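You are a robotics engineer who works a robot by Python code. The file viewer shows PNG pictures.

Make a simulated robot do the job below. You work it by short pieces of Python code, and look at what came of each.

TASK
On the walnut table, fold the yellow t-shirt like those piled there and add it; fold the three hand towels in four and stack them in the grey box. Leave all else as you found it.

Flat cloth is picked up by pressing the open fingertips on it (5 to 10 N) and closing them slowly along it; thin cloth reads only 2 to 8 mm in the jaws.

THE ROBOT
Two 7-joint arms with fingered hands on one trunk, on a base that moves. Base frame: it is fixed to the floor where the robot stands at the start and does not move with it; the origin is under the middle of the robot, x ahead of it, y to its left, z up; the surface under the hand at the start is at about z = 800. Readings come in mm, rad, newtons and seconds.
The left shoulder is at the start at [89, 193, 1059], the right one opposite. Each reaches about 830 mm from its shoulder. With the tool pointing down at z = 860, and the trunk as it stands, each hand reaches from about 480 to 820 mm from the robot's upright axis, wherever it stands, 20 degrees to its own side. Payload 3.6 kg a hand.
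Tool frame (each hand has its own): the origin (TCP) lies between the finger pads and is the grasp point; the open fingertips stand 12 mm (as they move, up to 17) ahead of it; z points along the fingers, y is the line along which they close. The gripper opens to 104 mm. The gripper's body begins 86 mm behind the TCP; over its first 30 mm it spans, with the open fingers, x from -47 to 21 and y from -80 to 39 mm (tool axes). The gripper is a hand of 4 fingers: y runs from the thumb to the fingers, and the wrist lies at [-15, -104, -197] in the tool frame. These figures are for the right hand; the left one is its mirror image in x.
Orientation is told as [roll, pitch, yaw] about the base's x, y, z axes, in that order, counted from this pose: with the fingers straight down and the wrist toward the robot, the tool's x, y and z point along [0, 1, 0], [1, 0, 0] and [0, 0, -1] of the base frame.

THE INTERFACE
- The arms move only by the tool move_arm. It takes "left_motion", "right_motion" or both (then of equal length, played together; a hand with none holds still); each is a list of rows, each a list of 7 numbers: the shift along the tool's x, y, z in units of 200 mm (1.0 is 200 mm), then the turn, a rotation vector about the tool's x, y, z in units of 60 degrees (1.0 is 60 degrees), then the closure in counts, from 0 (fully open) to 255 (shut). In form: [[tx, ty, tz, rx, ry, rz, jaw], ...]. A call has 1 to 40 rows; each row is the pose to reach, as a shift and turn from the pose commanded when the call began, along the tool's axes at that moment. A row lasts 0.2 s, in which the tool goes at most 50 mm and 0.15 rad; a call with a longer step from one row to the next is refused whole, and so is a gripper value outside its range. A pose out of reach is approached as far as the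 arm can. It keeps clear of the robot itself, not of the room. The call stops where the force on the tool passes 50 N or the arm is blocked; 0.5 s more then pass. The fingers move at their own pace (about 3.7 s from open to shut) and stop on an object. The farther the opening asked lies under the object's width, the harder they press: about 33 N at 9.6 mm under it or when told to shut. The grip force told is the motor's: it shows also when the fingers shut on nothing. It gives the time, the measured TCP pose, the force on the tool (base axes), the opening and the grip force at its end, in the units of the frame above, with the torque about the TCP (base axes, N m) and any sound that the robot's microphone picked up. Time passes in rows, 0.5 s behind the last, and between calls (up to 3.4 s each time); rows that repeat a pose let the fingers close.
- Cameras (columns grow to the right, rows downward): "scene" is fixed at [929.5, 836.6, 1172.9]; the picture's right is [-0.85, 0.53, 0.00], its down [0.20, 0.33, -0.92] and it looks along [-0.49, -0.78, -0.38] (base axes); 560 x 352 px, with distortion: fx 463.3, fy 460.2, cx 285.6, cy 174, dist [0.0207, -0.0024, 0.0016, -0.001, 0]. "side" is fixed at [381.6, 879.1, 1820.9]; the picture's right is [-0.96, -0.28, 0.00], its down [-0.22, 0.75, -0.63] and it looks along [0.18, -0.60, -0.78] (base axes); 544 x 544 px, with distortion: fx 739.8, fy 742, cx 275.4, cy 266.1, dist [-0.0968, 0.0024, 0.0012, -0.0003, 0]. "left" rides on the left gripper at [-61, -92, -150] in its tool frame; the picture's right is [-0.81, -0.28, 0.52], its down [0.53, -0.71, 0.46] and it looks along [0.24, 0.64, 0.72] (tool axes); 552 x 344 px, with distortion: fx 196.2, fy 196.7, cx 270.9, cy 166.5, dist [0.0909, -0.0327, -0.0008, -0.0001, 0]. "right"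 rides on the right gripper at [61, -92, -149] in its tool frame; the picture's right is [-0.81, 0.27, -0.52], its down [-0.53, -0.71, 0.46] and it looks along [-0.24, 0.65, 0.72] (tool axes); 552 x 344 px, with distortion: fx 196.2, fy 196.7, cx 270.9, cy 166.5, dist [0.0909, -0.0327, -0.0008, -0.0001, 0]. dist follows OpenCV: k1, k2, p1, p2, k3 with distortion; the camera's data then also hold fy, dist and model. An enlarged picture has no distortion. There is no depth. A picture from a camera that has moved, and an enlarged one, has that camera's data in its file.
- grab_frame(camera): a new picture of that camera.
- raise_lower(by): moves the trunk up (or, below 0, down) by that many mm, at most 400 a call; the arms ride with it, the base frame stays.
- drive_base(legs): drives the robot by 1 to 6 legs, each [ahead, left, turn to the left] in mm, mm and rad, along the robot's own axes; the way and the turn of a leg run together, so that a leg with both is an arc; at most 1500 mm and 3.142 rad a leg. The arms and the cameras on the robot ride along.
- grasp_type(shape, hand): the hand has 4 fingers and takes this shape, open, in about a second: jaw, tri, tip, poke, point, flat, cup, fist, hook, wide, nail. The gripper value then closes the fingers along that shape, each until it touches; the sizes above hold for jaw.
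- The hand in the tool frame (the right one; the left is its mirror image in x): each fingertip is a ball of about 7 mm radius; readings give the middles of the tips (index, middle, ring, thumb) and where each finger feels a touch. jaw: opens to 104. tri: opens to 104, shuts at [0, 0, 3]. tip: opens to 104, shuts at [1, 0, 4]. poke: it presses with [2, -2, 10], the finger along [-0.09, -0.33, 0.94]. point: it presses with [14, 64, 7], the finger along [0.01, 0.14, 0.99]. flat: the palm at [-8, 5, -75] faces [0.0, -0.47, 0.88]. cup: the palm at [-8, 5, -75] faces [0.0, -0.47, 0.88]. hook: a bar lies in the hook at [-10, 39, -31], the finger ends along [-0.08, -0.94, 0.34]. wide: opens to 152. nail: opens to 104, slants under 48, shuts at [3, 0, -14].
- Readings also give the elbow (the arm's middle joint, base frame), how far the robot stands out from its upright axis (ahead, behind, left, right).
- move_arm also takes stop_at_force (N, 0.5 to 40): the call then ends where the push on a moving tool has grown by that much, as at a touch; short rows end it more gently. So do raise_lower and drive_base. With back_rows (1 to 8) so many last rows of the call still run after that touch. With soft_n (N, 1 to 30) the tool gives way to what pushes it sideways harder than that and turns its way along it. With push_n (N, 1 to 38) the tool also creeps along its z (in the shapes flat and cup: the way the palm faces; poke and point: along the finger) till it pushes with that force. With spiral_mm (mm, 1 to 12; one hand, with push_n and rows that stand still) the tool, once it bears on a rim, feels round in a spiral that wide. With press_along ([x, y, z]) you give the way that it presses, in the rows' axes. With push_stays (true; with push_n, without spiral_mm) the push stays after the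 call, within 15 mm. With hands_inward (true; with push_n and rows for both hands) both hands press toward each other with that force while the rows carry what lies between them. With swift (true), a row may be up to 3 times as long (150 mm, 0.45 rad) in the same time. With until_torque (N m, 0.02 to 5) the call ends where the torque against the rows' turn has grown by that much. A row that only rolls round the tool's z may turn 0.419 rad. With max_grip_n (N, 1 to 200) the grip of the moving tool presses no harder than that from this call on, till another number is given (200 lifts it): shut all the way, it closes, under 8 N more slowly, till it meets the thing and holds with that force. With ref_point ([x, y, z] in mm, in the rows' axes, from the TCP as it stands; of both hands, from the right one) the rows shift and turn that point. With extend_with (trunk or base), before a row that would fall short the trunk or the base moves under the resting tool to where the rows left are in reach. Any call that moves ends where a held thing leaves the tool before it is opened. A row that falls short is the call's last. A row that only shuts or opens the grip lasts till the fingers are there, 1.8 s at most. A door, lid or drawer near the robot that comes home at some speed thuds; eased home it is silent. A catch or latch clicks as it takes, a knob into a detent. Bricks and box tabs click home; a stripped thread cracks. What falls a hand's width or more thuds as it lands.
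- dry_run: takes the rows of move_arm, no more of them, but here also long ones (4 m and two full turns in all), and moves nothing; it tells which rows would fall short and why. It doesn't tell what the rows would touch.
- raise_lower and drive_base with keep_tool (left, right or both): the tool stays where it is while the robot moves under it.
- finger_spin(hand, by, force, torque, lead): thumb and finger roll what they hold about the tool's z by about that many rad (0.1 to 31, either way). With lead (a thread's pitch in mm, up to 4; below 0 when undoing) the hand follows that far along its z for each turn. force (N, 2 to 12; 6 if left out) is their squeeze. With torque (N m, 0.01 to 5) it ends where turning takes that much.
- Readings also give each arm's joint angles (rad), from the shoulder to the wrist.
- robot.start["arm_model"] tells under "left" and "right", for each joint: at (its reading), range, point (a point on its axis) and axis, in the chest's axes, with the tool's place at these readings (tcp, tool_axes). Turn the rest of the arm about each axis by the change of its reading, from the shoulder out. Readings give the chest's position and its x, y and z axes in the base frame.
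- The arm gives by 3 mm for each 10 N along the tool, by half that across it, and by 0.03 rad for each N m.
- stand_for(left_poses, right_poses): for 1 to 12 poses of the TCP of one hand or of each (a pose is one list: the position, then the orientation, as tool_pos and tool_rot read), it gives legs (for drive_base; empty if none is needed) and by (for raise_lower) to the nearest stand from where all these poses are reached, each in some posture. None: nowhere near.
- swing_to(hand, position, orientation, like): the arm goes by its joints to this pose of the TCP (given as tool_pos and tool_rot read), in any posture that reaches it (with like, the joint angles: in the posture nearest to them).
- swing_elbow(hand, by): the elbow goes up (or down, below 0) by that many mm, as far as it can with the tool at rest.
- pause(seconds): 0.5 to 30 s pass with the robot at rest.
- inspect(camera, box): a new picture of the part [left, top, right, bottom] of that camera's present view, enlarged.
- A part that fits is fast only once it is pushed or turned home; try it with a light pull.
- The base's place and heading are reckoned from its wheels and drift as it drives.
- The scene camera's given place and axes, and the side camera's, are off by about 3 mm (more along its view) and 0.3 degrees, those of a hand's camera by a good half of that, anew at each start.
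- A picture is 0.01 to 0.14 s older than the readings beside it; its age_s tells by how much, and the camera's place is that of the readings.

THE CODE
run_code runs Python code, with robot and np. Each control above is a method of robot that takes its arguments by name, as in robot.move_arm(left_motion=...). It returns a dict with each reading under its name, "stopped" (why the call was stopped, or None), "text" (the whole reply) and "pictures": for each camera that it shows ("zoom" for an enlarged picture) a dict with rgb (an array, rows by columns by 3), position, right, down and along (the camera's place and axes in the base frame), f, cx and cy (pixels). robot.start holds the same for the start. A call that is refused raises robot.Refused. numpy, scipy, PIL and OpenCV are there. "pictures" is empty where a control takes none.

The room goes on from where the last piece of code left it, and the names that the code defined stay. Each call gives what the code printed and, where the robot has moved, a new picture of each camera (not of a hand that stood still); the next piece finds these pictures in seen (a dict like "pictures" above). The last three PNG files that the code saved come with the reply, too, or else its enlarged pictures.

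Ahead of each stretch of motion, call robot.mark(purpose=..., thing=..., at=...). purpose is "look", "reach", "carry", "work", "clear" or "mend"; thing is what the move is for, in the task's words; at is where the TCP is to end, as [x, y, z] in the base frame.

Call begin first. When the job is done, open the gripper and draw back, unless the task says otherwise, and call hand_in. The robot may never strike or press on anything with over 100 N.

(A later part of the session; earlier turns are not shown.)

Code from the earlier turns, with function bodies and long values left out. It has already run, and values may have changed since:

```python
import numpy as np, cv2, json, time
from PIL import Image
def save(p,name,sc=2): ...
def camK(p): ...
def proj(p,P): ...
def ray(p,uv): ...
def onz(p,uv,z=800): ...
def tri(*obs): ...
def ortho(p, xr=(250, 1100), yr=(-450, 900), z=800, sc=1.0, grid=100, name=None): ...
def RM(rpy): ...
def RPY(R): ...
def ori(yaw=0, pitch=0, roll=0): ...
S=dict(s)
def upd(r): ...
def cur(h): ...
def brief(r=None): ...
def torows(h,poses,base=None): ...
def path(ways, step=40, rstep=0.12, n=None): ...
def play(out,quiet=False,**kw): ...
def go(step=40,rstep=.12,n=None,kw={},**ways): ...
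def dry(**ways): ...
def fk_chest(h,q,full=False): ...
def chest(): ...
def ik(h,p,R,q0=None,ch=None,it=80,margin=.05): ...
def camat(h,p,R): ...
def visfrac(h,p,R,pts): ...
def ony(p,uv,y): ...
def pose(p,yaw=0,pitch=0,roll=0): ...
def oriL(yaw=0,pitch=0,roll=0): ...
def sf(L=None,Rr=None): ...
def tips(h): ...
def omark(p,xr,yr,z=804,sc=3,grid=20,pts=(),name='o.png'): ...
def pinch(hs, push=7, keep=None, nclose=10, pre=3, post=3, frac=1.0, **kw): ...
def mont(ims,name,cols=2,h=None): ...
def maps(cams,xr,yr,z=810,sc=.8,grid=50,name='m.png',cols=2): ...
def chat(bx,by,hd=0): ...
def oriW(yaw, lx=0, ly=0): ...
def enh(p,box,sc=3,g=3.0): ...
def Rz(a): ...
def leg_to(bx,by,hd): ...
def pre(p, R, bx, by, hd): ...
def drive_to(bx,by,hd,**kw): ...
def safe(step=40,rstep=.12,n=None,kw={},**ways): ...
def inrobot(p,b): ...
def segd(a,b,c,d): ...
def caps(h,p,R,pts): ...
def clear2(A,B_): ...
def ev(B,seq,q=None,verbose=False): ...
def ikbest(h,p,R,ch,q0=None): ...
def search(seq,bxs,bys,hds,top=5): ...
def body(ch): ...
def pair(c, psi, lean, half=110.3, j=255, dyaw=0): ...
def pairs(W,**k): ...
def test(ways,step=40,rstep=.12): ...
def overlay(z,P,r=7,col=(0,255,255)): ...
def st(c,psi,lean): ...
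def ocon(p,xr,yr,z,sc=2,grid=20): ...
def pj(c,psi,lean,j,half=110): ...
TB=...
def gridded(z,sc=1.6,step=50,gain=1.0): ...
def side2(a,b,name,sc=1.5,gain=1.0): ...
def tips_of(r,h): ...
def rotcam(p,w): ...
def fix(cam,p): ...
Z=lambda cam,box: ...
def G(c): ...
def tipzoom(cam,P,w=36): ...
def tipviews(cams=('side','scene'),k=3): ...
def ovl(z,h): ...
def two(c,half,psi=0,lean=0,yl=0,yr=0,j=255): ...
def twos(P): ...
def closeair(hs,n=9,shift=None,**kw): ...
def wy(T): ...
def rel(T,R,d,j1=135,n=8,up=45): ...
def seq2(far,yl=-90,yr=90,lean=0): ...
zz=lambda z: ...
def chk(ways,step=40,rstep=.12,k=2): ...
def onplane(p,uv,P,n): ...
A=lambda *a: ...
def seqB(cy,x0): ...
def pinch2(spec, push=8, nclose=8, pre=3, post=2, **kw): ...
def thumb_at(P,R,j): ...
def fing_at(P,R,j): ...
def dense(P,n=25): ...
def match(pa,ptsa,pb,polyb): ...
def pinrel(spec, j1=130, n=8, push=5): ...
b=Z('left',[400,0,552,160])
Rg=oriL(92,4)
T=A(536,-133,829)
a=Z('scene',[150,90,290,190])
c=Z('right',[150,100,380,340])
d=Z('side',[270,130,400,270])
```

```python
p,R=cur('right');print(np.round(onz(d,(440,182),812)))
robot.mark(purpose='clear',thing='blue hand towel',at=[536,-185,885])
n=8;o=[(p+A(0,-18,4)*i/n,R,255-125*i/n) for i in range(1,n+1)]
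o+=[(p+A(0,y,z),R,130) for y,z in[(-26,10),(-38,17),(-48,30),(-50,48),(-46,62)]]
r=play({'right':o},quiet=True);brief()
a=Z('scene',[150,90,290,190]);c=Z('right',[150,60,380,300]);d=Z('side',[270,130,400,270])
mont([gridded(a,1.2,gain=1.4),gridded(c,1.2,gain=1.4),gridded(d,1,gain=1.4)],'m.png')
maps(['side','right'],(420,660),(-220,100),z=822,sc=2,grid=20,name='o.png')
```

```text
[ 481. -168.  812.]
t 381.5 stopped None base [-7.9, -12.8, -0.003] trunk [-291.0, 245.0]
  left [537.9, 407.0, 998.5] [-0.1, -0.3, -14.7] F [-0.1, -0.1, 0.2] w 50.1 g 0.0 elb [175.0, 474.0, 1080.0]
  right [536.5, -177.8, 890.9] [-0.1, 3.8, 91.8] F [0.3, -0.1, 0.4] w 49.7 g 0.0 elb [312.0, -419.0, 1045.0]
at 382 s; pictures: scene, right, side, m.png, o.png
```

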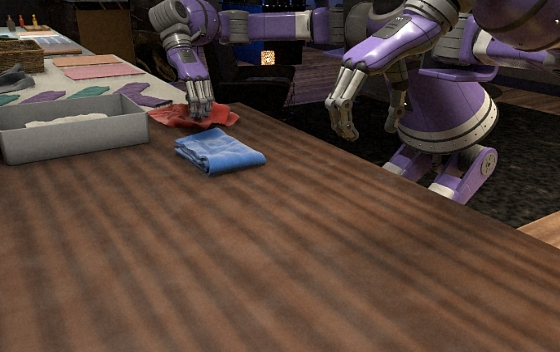

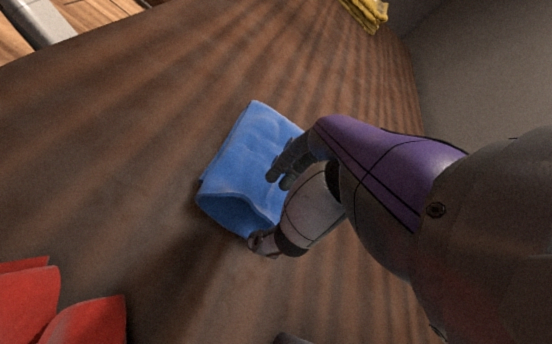

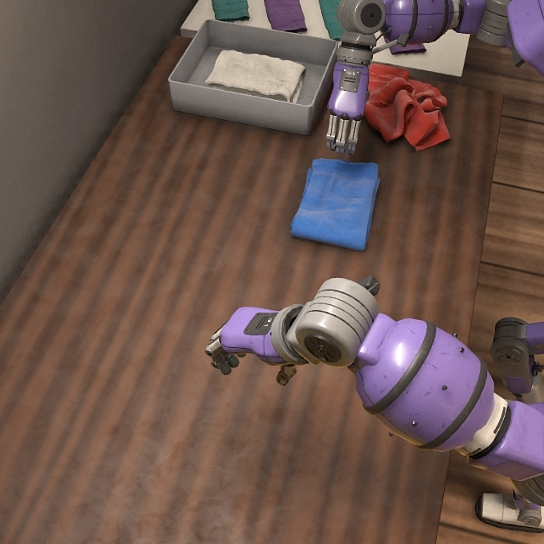

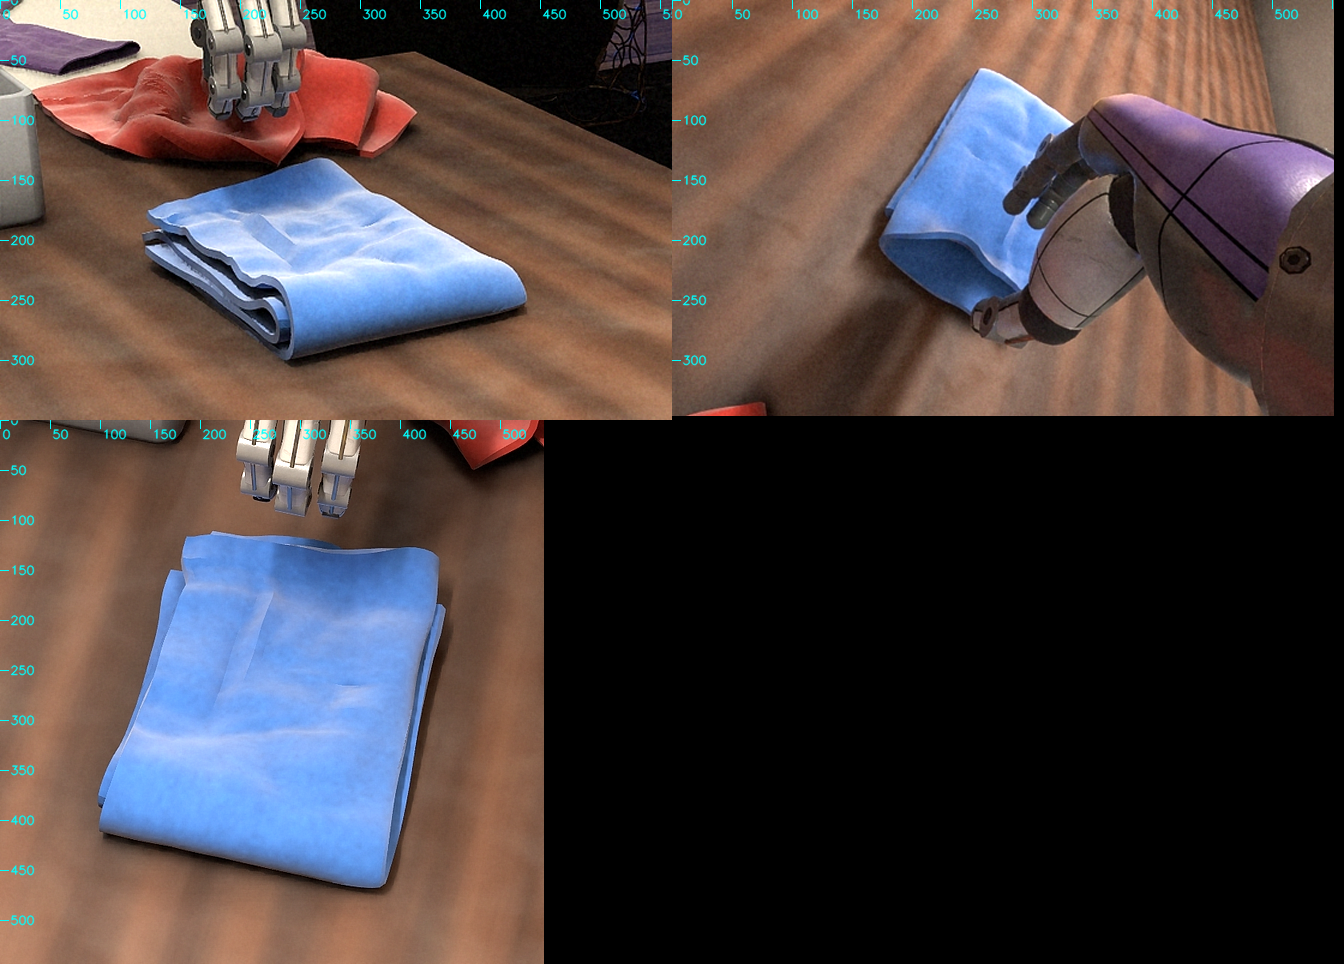

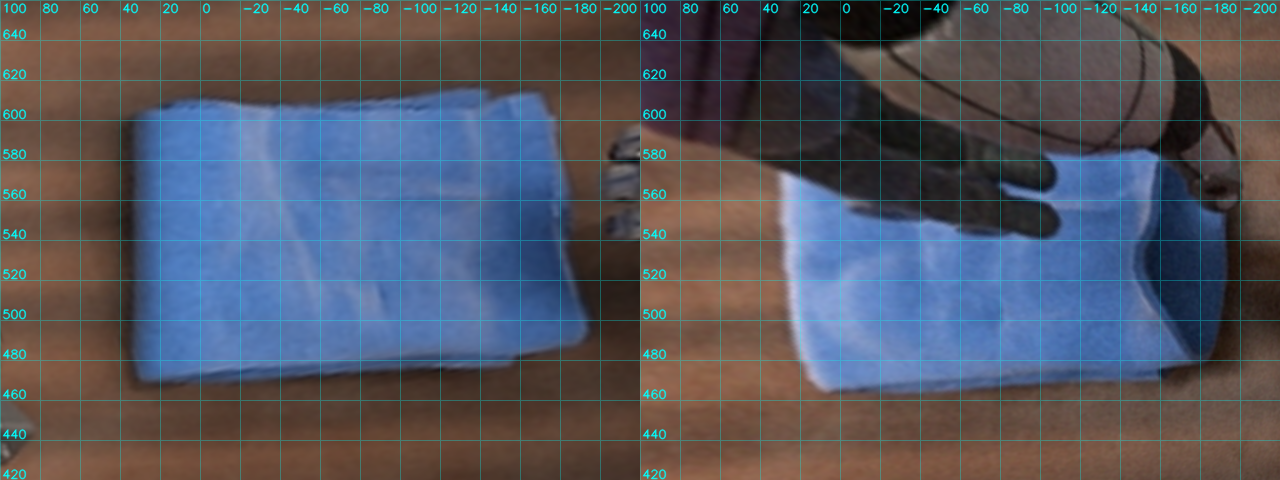

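```python
Rg=oriL(90,11)
robot.mark(purpose='reach',thing='blue hand towel',at=[533,4,820])
r=safe(step=30,right=[((535,-80,895),oriL(90,7),128),((533,0,862),Rg,128),((533,4,819),Rg,128)]);brief();print(np.round(tips('right')))
a=Z('scene',[160,100,300,200]);c=Z('right',[150,100,380,330]);b=Z('left',[420,10,552,150])
mont([gridded(a,1.2,gain=1.4),gridded(c,1.2,gain=1.4)],'m.png')
```

```text
t 383.8 stopped None base [-7.9, -12.8, -0.003] trunk [-291.0, 245.0]
  left [537.8, 406.9, 998.9] [-0.1, -0.4, -14.7] F [-0.5, -0.2, 0.0] w 50.1 g 0.0 elb [175.0, 474.0, 1080.0]
  right [531.7, 3.9, 819.3] [0.3, 10.9, 90.4] F [0.5, 0.1, 1.2] w 49.9 g 0.0 elb [379.0, -296.0, 1026.0]
[[525.  35. 809.]
 [542.  36. 810.]
 [560.  37. 813.]
 [532. -29. 823.]]
at 384 s; pictures: scene, right, side, m.png
```

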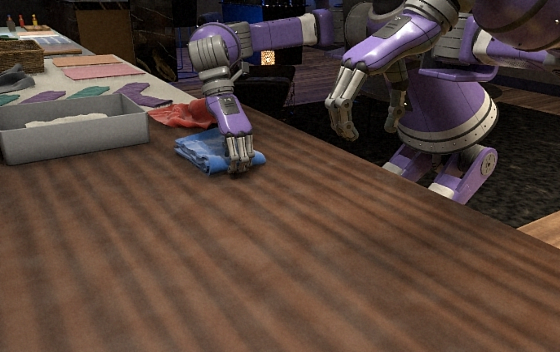

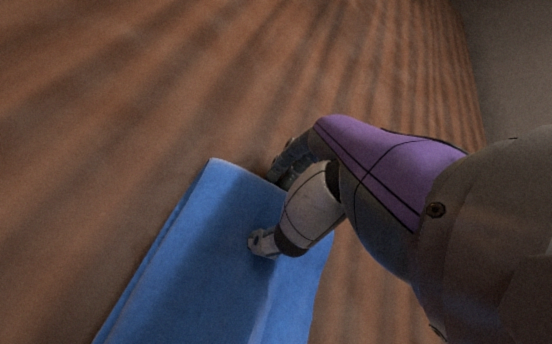

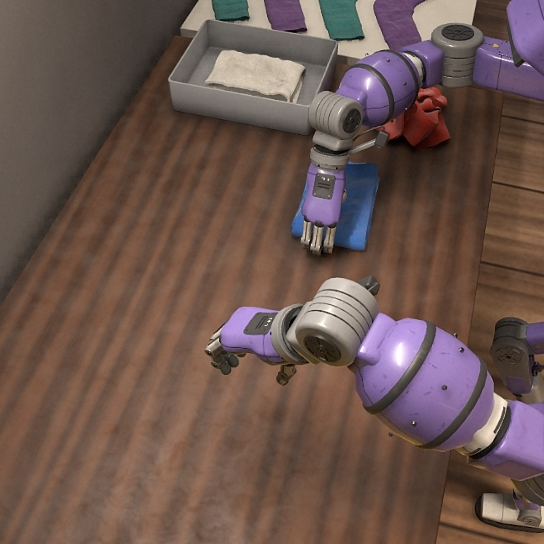

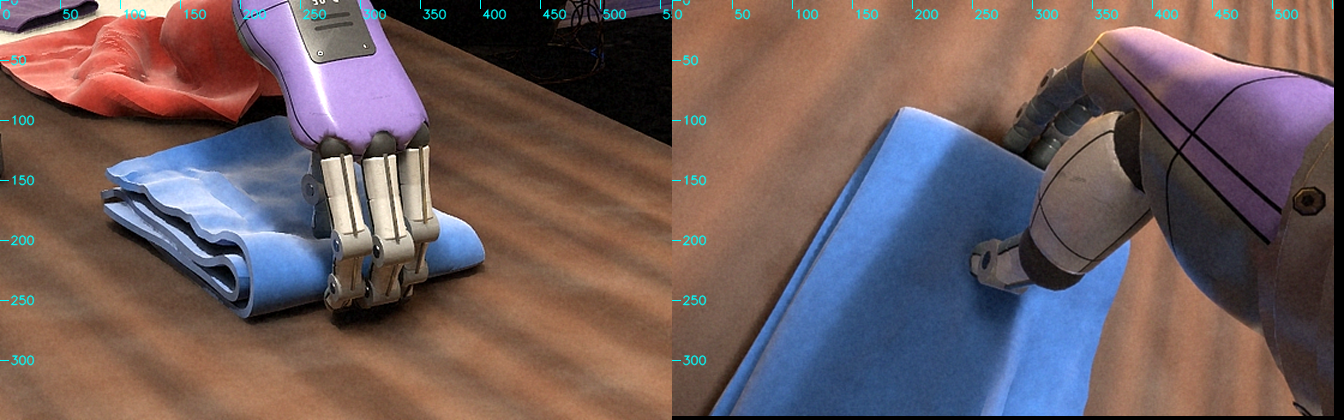

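```python
r=pinch2({'right':(-.8,4)},push=6,nclose=8,pre=2,post=2,max_grip_n=15)
assert S['right_gripper_width']>9 and not r['stopped']
robot.mark(purpose='carry',thing='blue hand towel',at=[500,-140,1085])
ways=dict(right=[((533,-35,880),oriL(90,12),255),((533,-95,990),oriL(88,6),255),((525,-120,1050),oriL(65,3),255),((500,-140,1085),oriL(0,3),255)])
print(chk(ways,30))
r=safe(step=30,**ways);brief()
a=Z('scene',[150,0,330,160]);c=Z('right',[100,100,400,340]);d=Z('side',[280,30,460,230])
mont([gridded(a,1.2,gain=1.6),gridded(c,1.2,gain=1.6),gridded(d,1,gain=1.4)],'m.png')
```

```text
t 386.7 stopped None base [-7.9, -12.8, -0.003] trunk [-291.0, 245.0]
  left [537.5, 407.1, 998.9] [-0.1, -0.4, -14.7] F [0.1, -0.1, 0.1] w 50.1 g 0.1 elb [175.0, 474.0, 1080.0]
  right [531.5, -12.7, 819.0] [0.2, 14.4, 90.5] F [-0.1, 2.0, 6.1] w 18.4 g 15.2 elb [378.0, -299.0, 1030.0]
(22, (0, 72, 974), 'every row is in reach\nright fingertips at the last pose, as now bent (base frame): [[514.0, -134.0, 1079.0], [514.0, -151.0, 1079.0], [511.0, -168.0, 1082.0], [489.0, -139.0, 1082.0]]')
t 391.4 stopped None base [-7.9, -12.8, -0.003] trunk [-291.0, 245.0]
  left [537.8, 407.0, 998.7] [-0.1, -0.4, -14.7] F [-0.2, 0.2, 0.0] w 50.1 g 0.0 elb [175.0, 474.0, 1080.0]
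  right [499.5, -139.8, 1083.1] [-0.3, 2.9, 0.0] F [0.1, -0.2, 0.0] w 10.1 g 14.7 elb [297.0, -402.0, 1181.0]
at 392 s; pictures: scene, right, side, m.png
```

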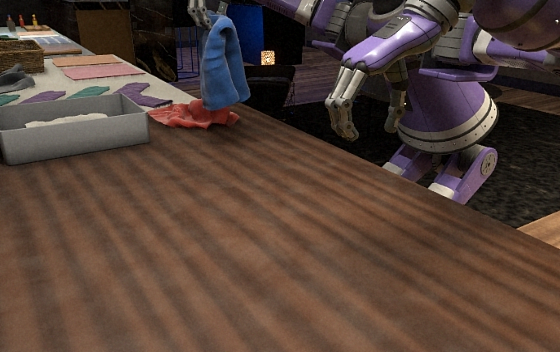

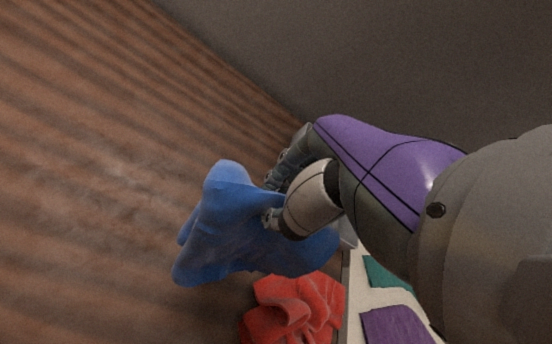

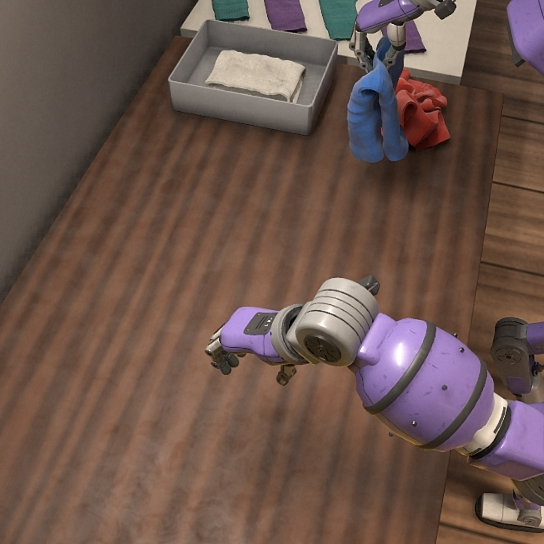

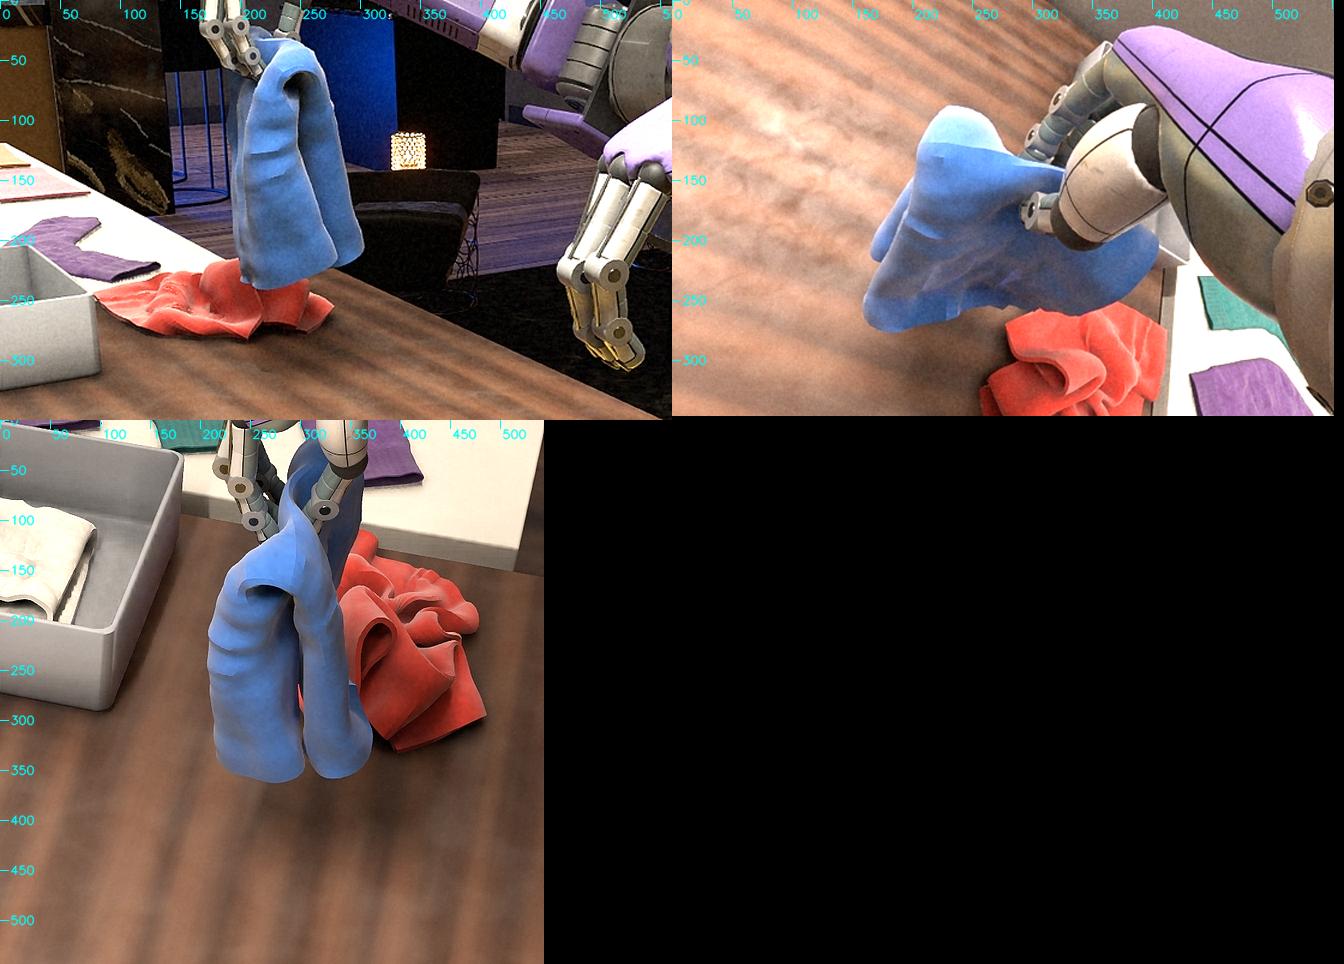

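```python
print(tri((a,(235,238)),(d,(270,362))),tri((a,(290,218)),(d,(345,357))))
robot.mark(purpose='carry',thing='blue hand towel',at=[610,-378,1060])
r=drive_to(140,-125,0);brief()
ways=dict(right=[((625,-320,1078),oriL(0,5),255),((615,-375,1050),oriL(0,8),255)])
print(chk(ways,30))
r=safe(step=30,**ways);brief()
a=Z('scene',[0,0,260,170]);c=G('right');d=Z('side',[160,0,460,200])
TB['r_r2']=Z('right',[100,200,400,344])
mont([gridded(a,1.2,gain=1.5),gridded(c,1.2,gain=1.4),gridded(d,1,gain=1.4),gridded(TB['r_r2'],1.2,gain=1.3)],'m.png')
```

```text
(array([ 500.04867528, -129.02342531,  889.06393206]), [7.443121015757677, 7.443121015757644]) (array([ 445.46460559, -118.10935287,  910.03858972]), [0.8742084238667557, 0.8742084238666765])
>> ['stops so far: 1']
t 394.3 stopped None base [137.2, -127.2, 0.004] trunk [-291.0, 245.0]
  left [682.4, 299.7, 998.6] [-0.1, -0.3, -14.3] F [-0.2, 0.1, 0.0] w 50.1 g 0.1 elb [319.0, 365.0, 1080.0]
  right [647.3, -247.3, 1082.8] [-0.3, 2.9, 0.0] F [0.5, 0.0, -0.5] w 9.9 g 14.8 elb [445.0, -509.0, 1182.0]
(6, (1, 77, 1015), 'every row is in reach\nright fingertips at the last pose, as now bent (base frame): [[625.0, -368.0, 1045.0], [627.0, -386.0, 1044.0], [625.0, -403.0, 1048.0], [605.0, -380.0, 1050.0]]')
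t 396.7 stopped None base [137.4, -127.4, 0.004] trunk [-291.0, 245.0]
  left [682.3, 299.8, 998.7] [-0.1, -0.4, -14.3] F [-0.3, -0.1, 0.1] w 50.1 g 0.1 elb [319.0, 365.0, 1080.0]
  right [614.5, -374.8, 1050.3] [-0.1, 7.9, 0.2] F [0.0, 0.2, -0.3] w 9.7 g 15.4 elb [370.0, -589.0, 1133.0]
at 398 s; pictures: scene, right, left, side, m.png
```

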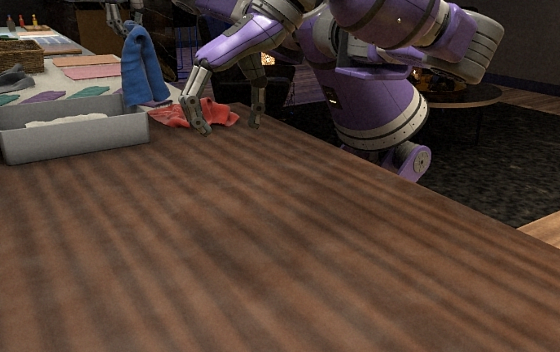

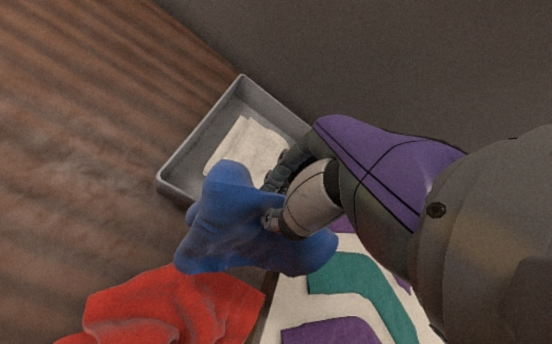

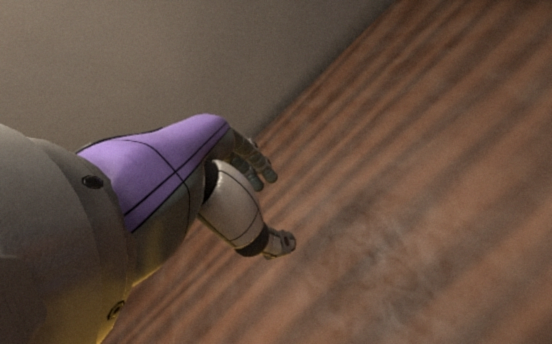

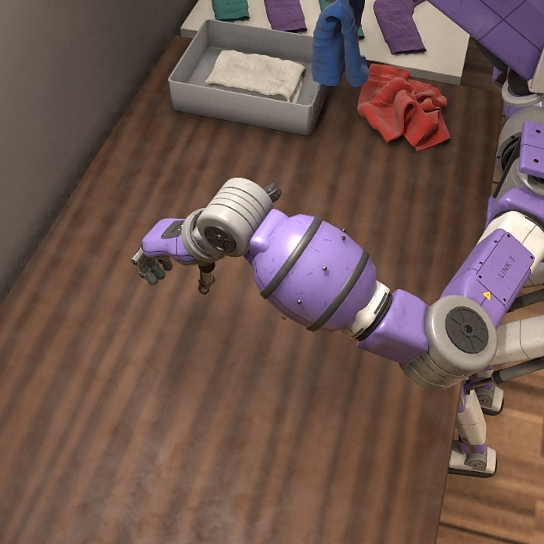

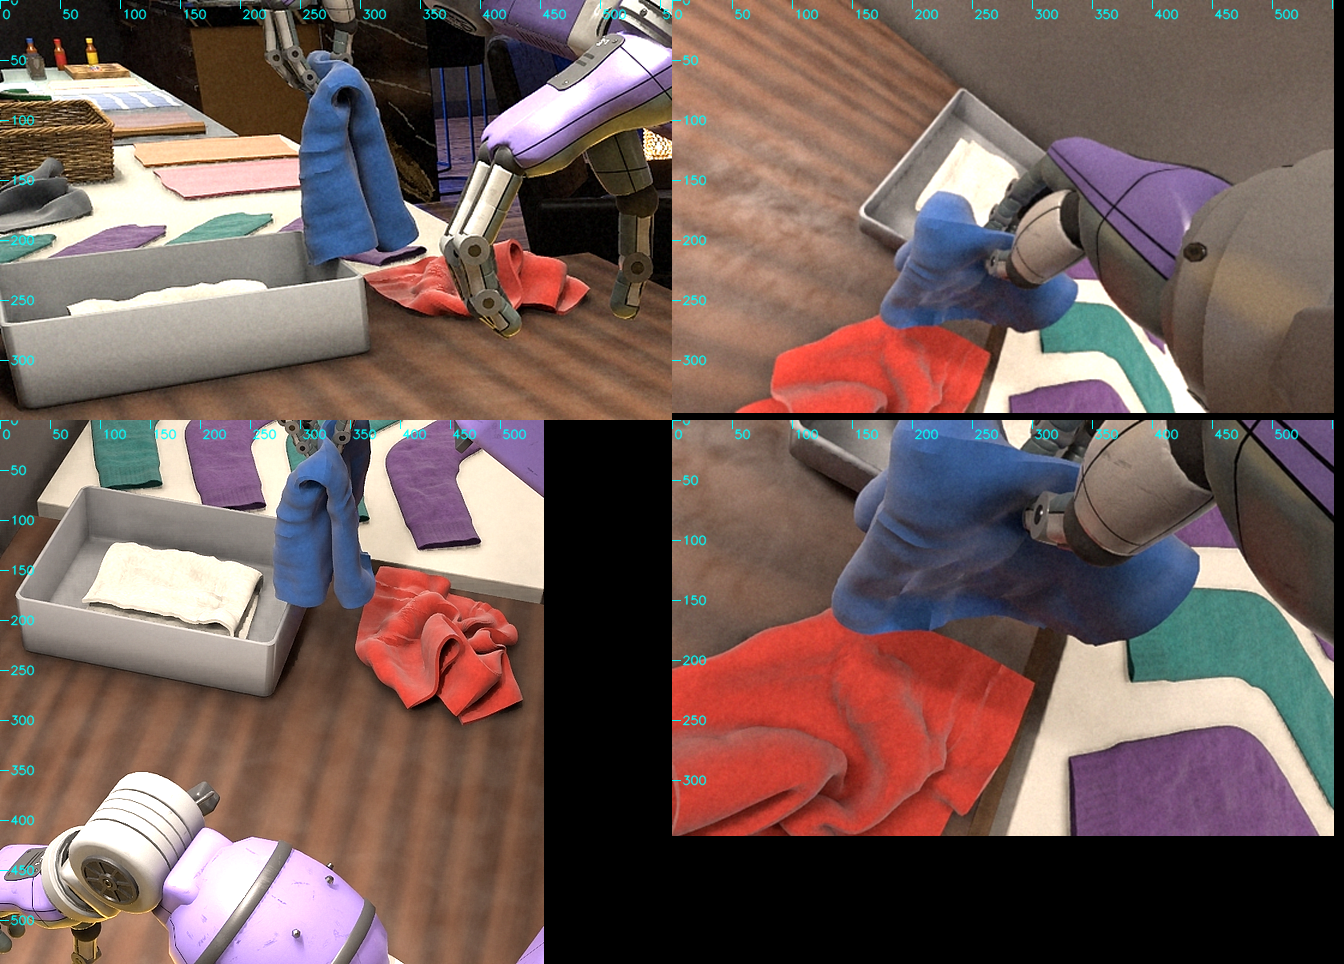

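```python
Image.fromarray(ortho(c,xr=(600,980),yr=(-420,-220),z=877,sc=2,grid=20)).save('o.png')
robot.mark(purpose='carry',thing='blue hand towel',at=[815,-375,918])
ways=dict(right=[((635,-375,1022),oriL(0,12),255),((700,-375,985),oriL(0,16),255),((765,-375,948),oriL(0,16),255),((815,-375,918),oriL(0,14),255)])
r=safe(step=26,**ways);brief()
a=Z('scene',[0,40,190,170]);c=G('right');d=Z('side',[160,0,360,160])
mont([gridded(a,1.2,gain=1.3),gridded(c,1.2,gain=1.4),gridded(d,1.2,gain=1.2)],'m.png')
```

```text
t 401.4 stopped None base [137.4, -127.4, 0.004] trunk [-291.0, 245.0]
  left [682.4, 299.5, 998.7] [-0.1, -0.4, -14.4] F [-0.3, -0.2, 0.1] w 50.1 g 0.1 elb [319.0, 365.0, 1080.0]
  right [815.1, -375.6, 917.6] [0.3, 14.3, 0.1] F [0.0, -0.2, -0.4] w 5.8 g 14.9 elb [491.0, -485.0, 1096.0]
at 402 s; pictures: scene, right, side, o.png, m.png
```

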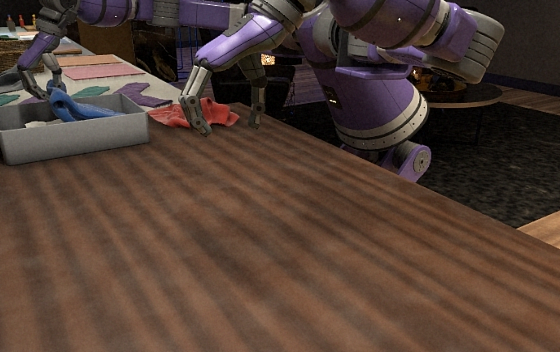

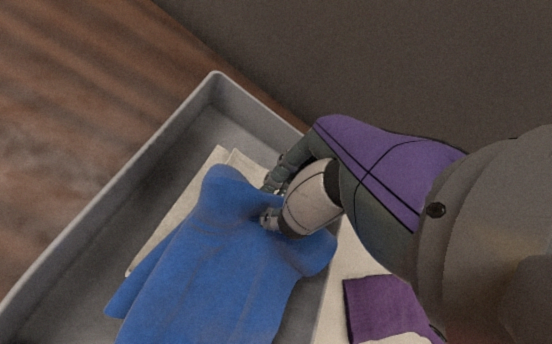

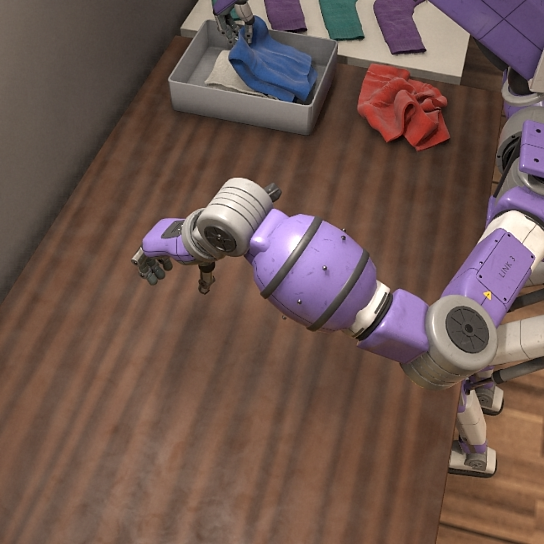

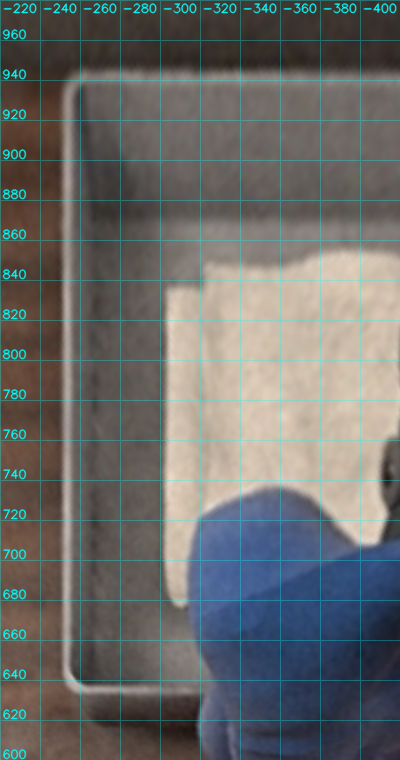

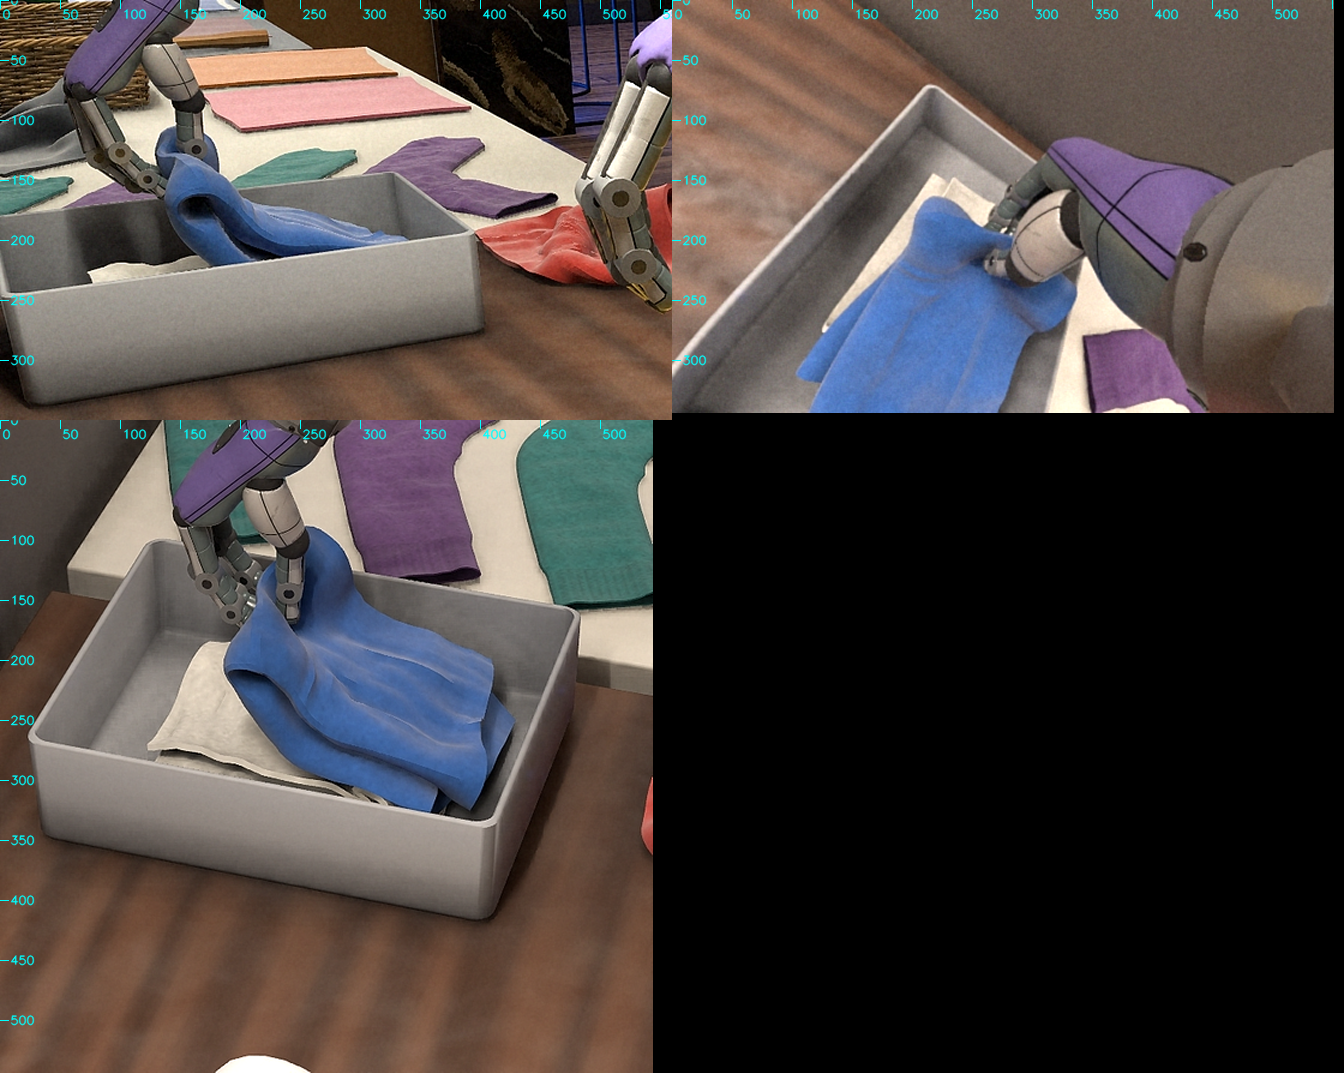

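```python
robot.mark(purpose='carry',thing='blue hand towel',at=[860,-373,850])
r=safe(step=18,right=[((848,-374,886),oriL(0,10),255),((860,-373,862),oriL(0,6),255),((860,-373,851),oriL(0,5),255)]);brief()
c=G('right');d=Z('side',[160,0,360,160])
mont([gridded(c,1.2,gain=1.4),gridded(d,1.2,gain=1.2)],'m.png')
```

```text
t 403.2 stopped None base [137.5, -127.4, 0.004] trunk [-291.0, 245.0]
  left [682.2, 299.6, 998.8] [-0.1, -0.4, -14.3] F [-0.2, -0.1, -0.2] w 50.1 g 0.0 elb [319.0, 365.0, 1080.0]
  right [860.3, -373.1, 851.6] [-0.2, 4.6, 0.0] F [0.1, 0.0, 1.7] w 6.0 g 15.2 elb [497.0, -478.0, 1058.0]
at 403 s; pictures: scene, right, side, m.png
```

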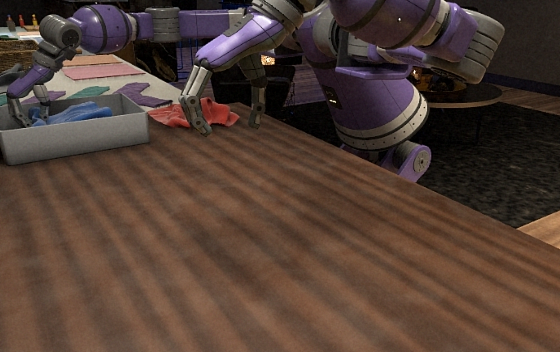

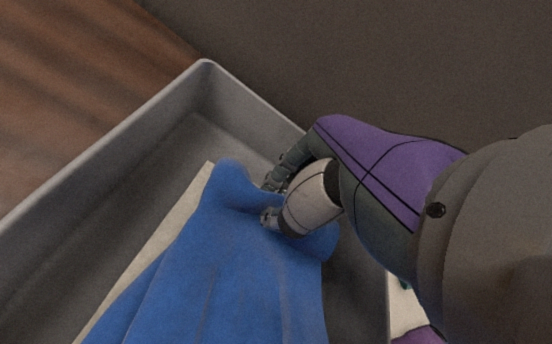

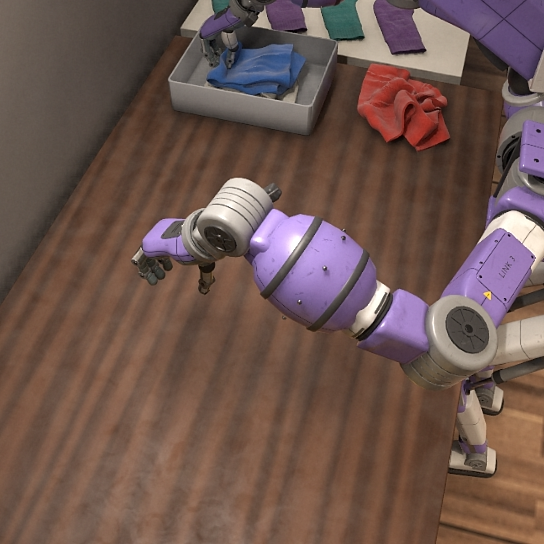

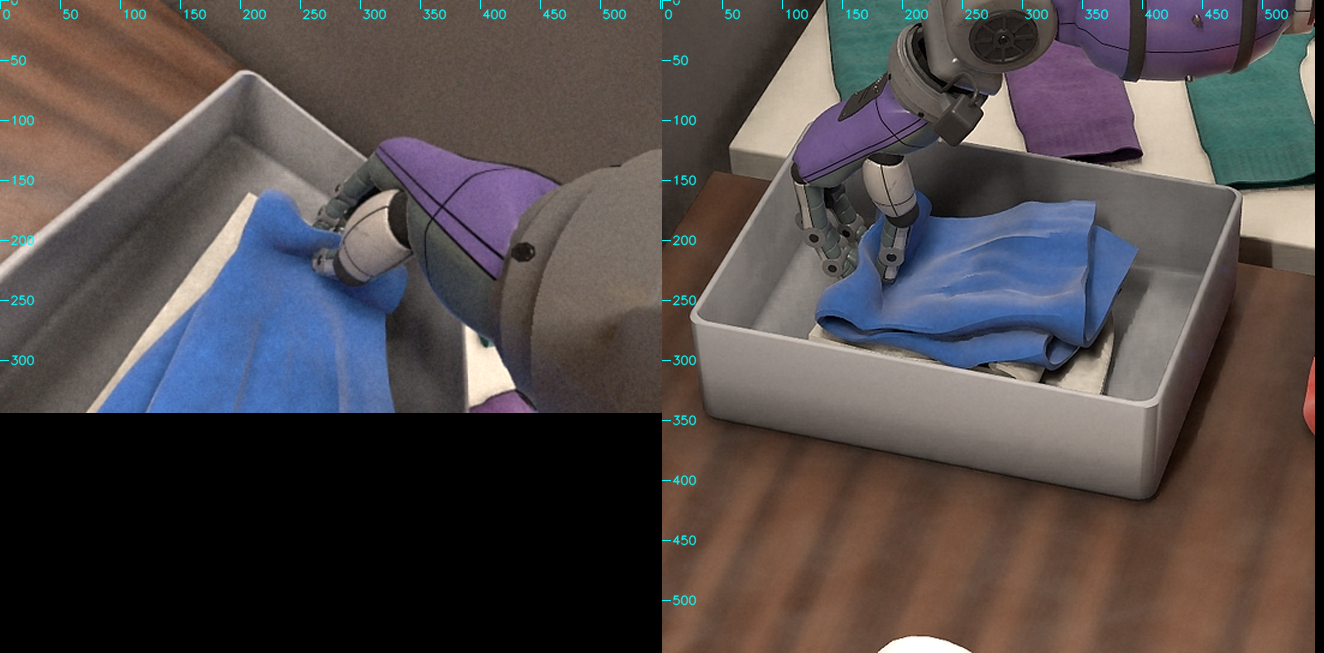

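```python
d=Z('side',[240,50,320,115]);c=Z('right',[40,200,240,344])
mont([gridded(d,1.3,gain=1.3),gridded(c,1.2,gain=1.6)],'m.png')
maps(['side','right'],(620,940),(-520,-260),z=825,sc=2,grid=20,name='o.png')
```

```text
at 403 s; pictures: m.png, o.png
```

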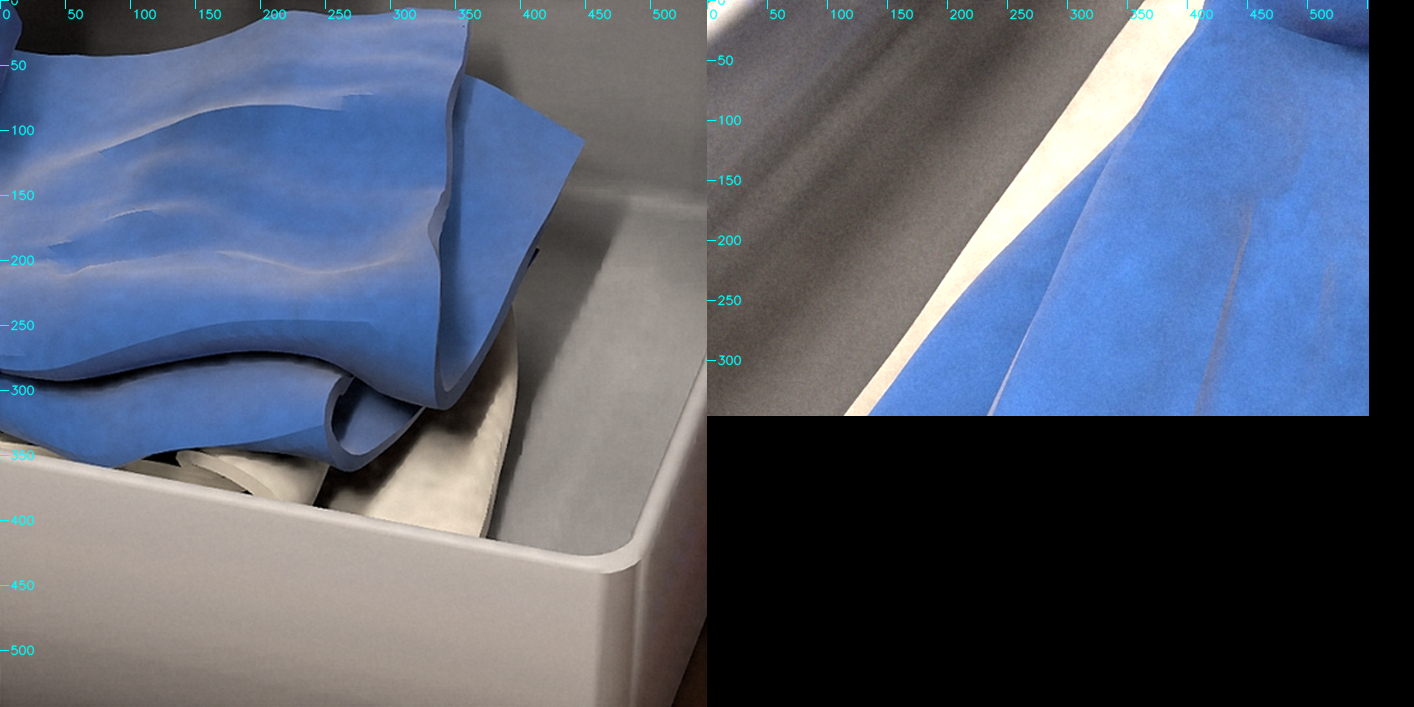

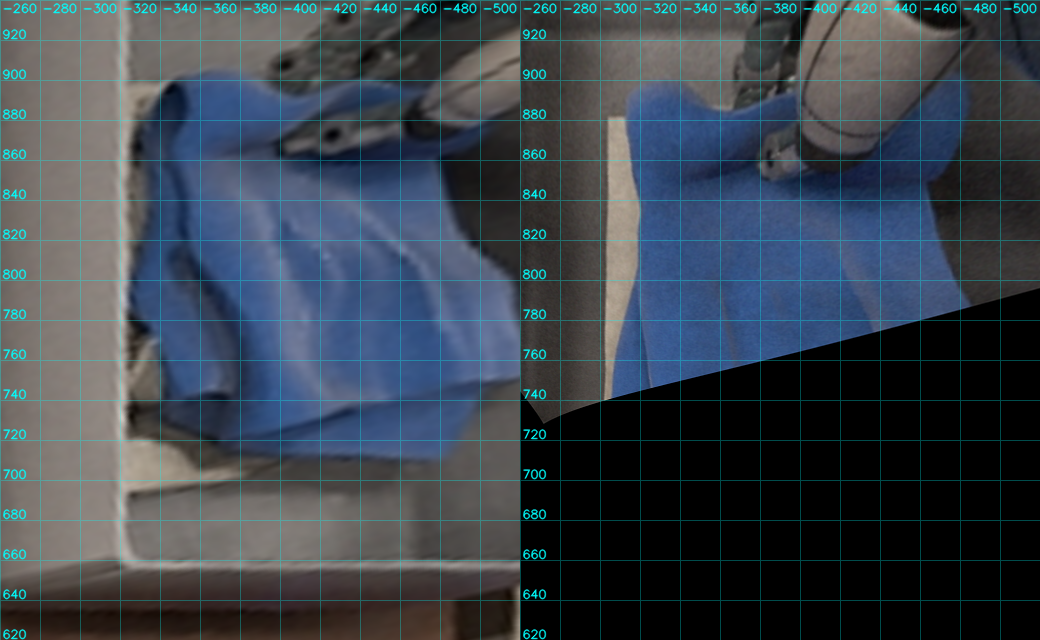

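```python
robot.mark(purpose='mend',thing='blue hand towel',at=[836,-373,855])
r=safe(step=8,right=[((856,-373,857),oriL(0,6),255),((836,-373,856),oriL(0,6),255)]);brief()
d=Z('side',[200,30,320,125]);a=Z('scene',[0,75,150,165])
mont([gridded(d,1.3,gain=1.3),gridded(a,1.2,gain=1.3)],'m.png')
maps(['side','right'],(620,940),(-520,-260),z=825,sc=2,grid=20,name='o.png')
```

```text
t 404.5 stopped None base [137.4, -127.4, 0.004] trunk [-291.0, 245.0]
  left [682.3, 299.5, 998.7] [-0.1, -0.4, -14.4] F [-0.3, -0.3, 0.0] w 50.1 g 0.1 elb [319.0, 365.0, 1081.0]
  right [835.7, -373.1, 855.3] [0.2, 6.1, -0.3] F [0.9, -0.3, 0.6] w 5.8 g 14.7 elb [485.0, -498.0, 1065.0]
at 405 s; pictures: scene, right, side, m.png, o.png
```

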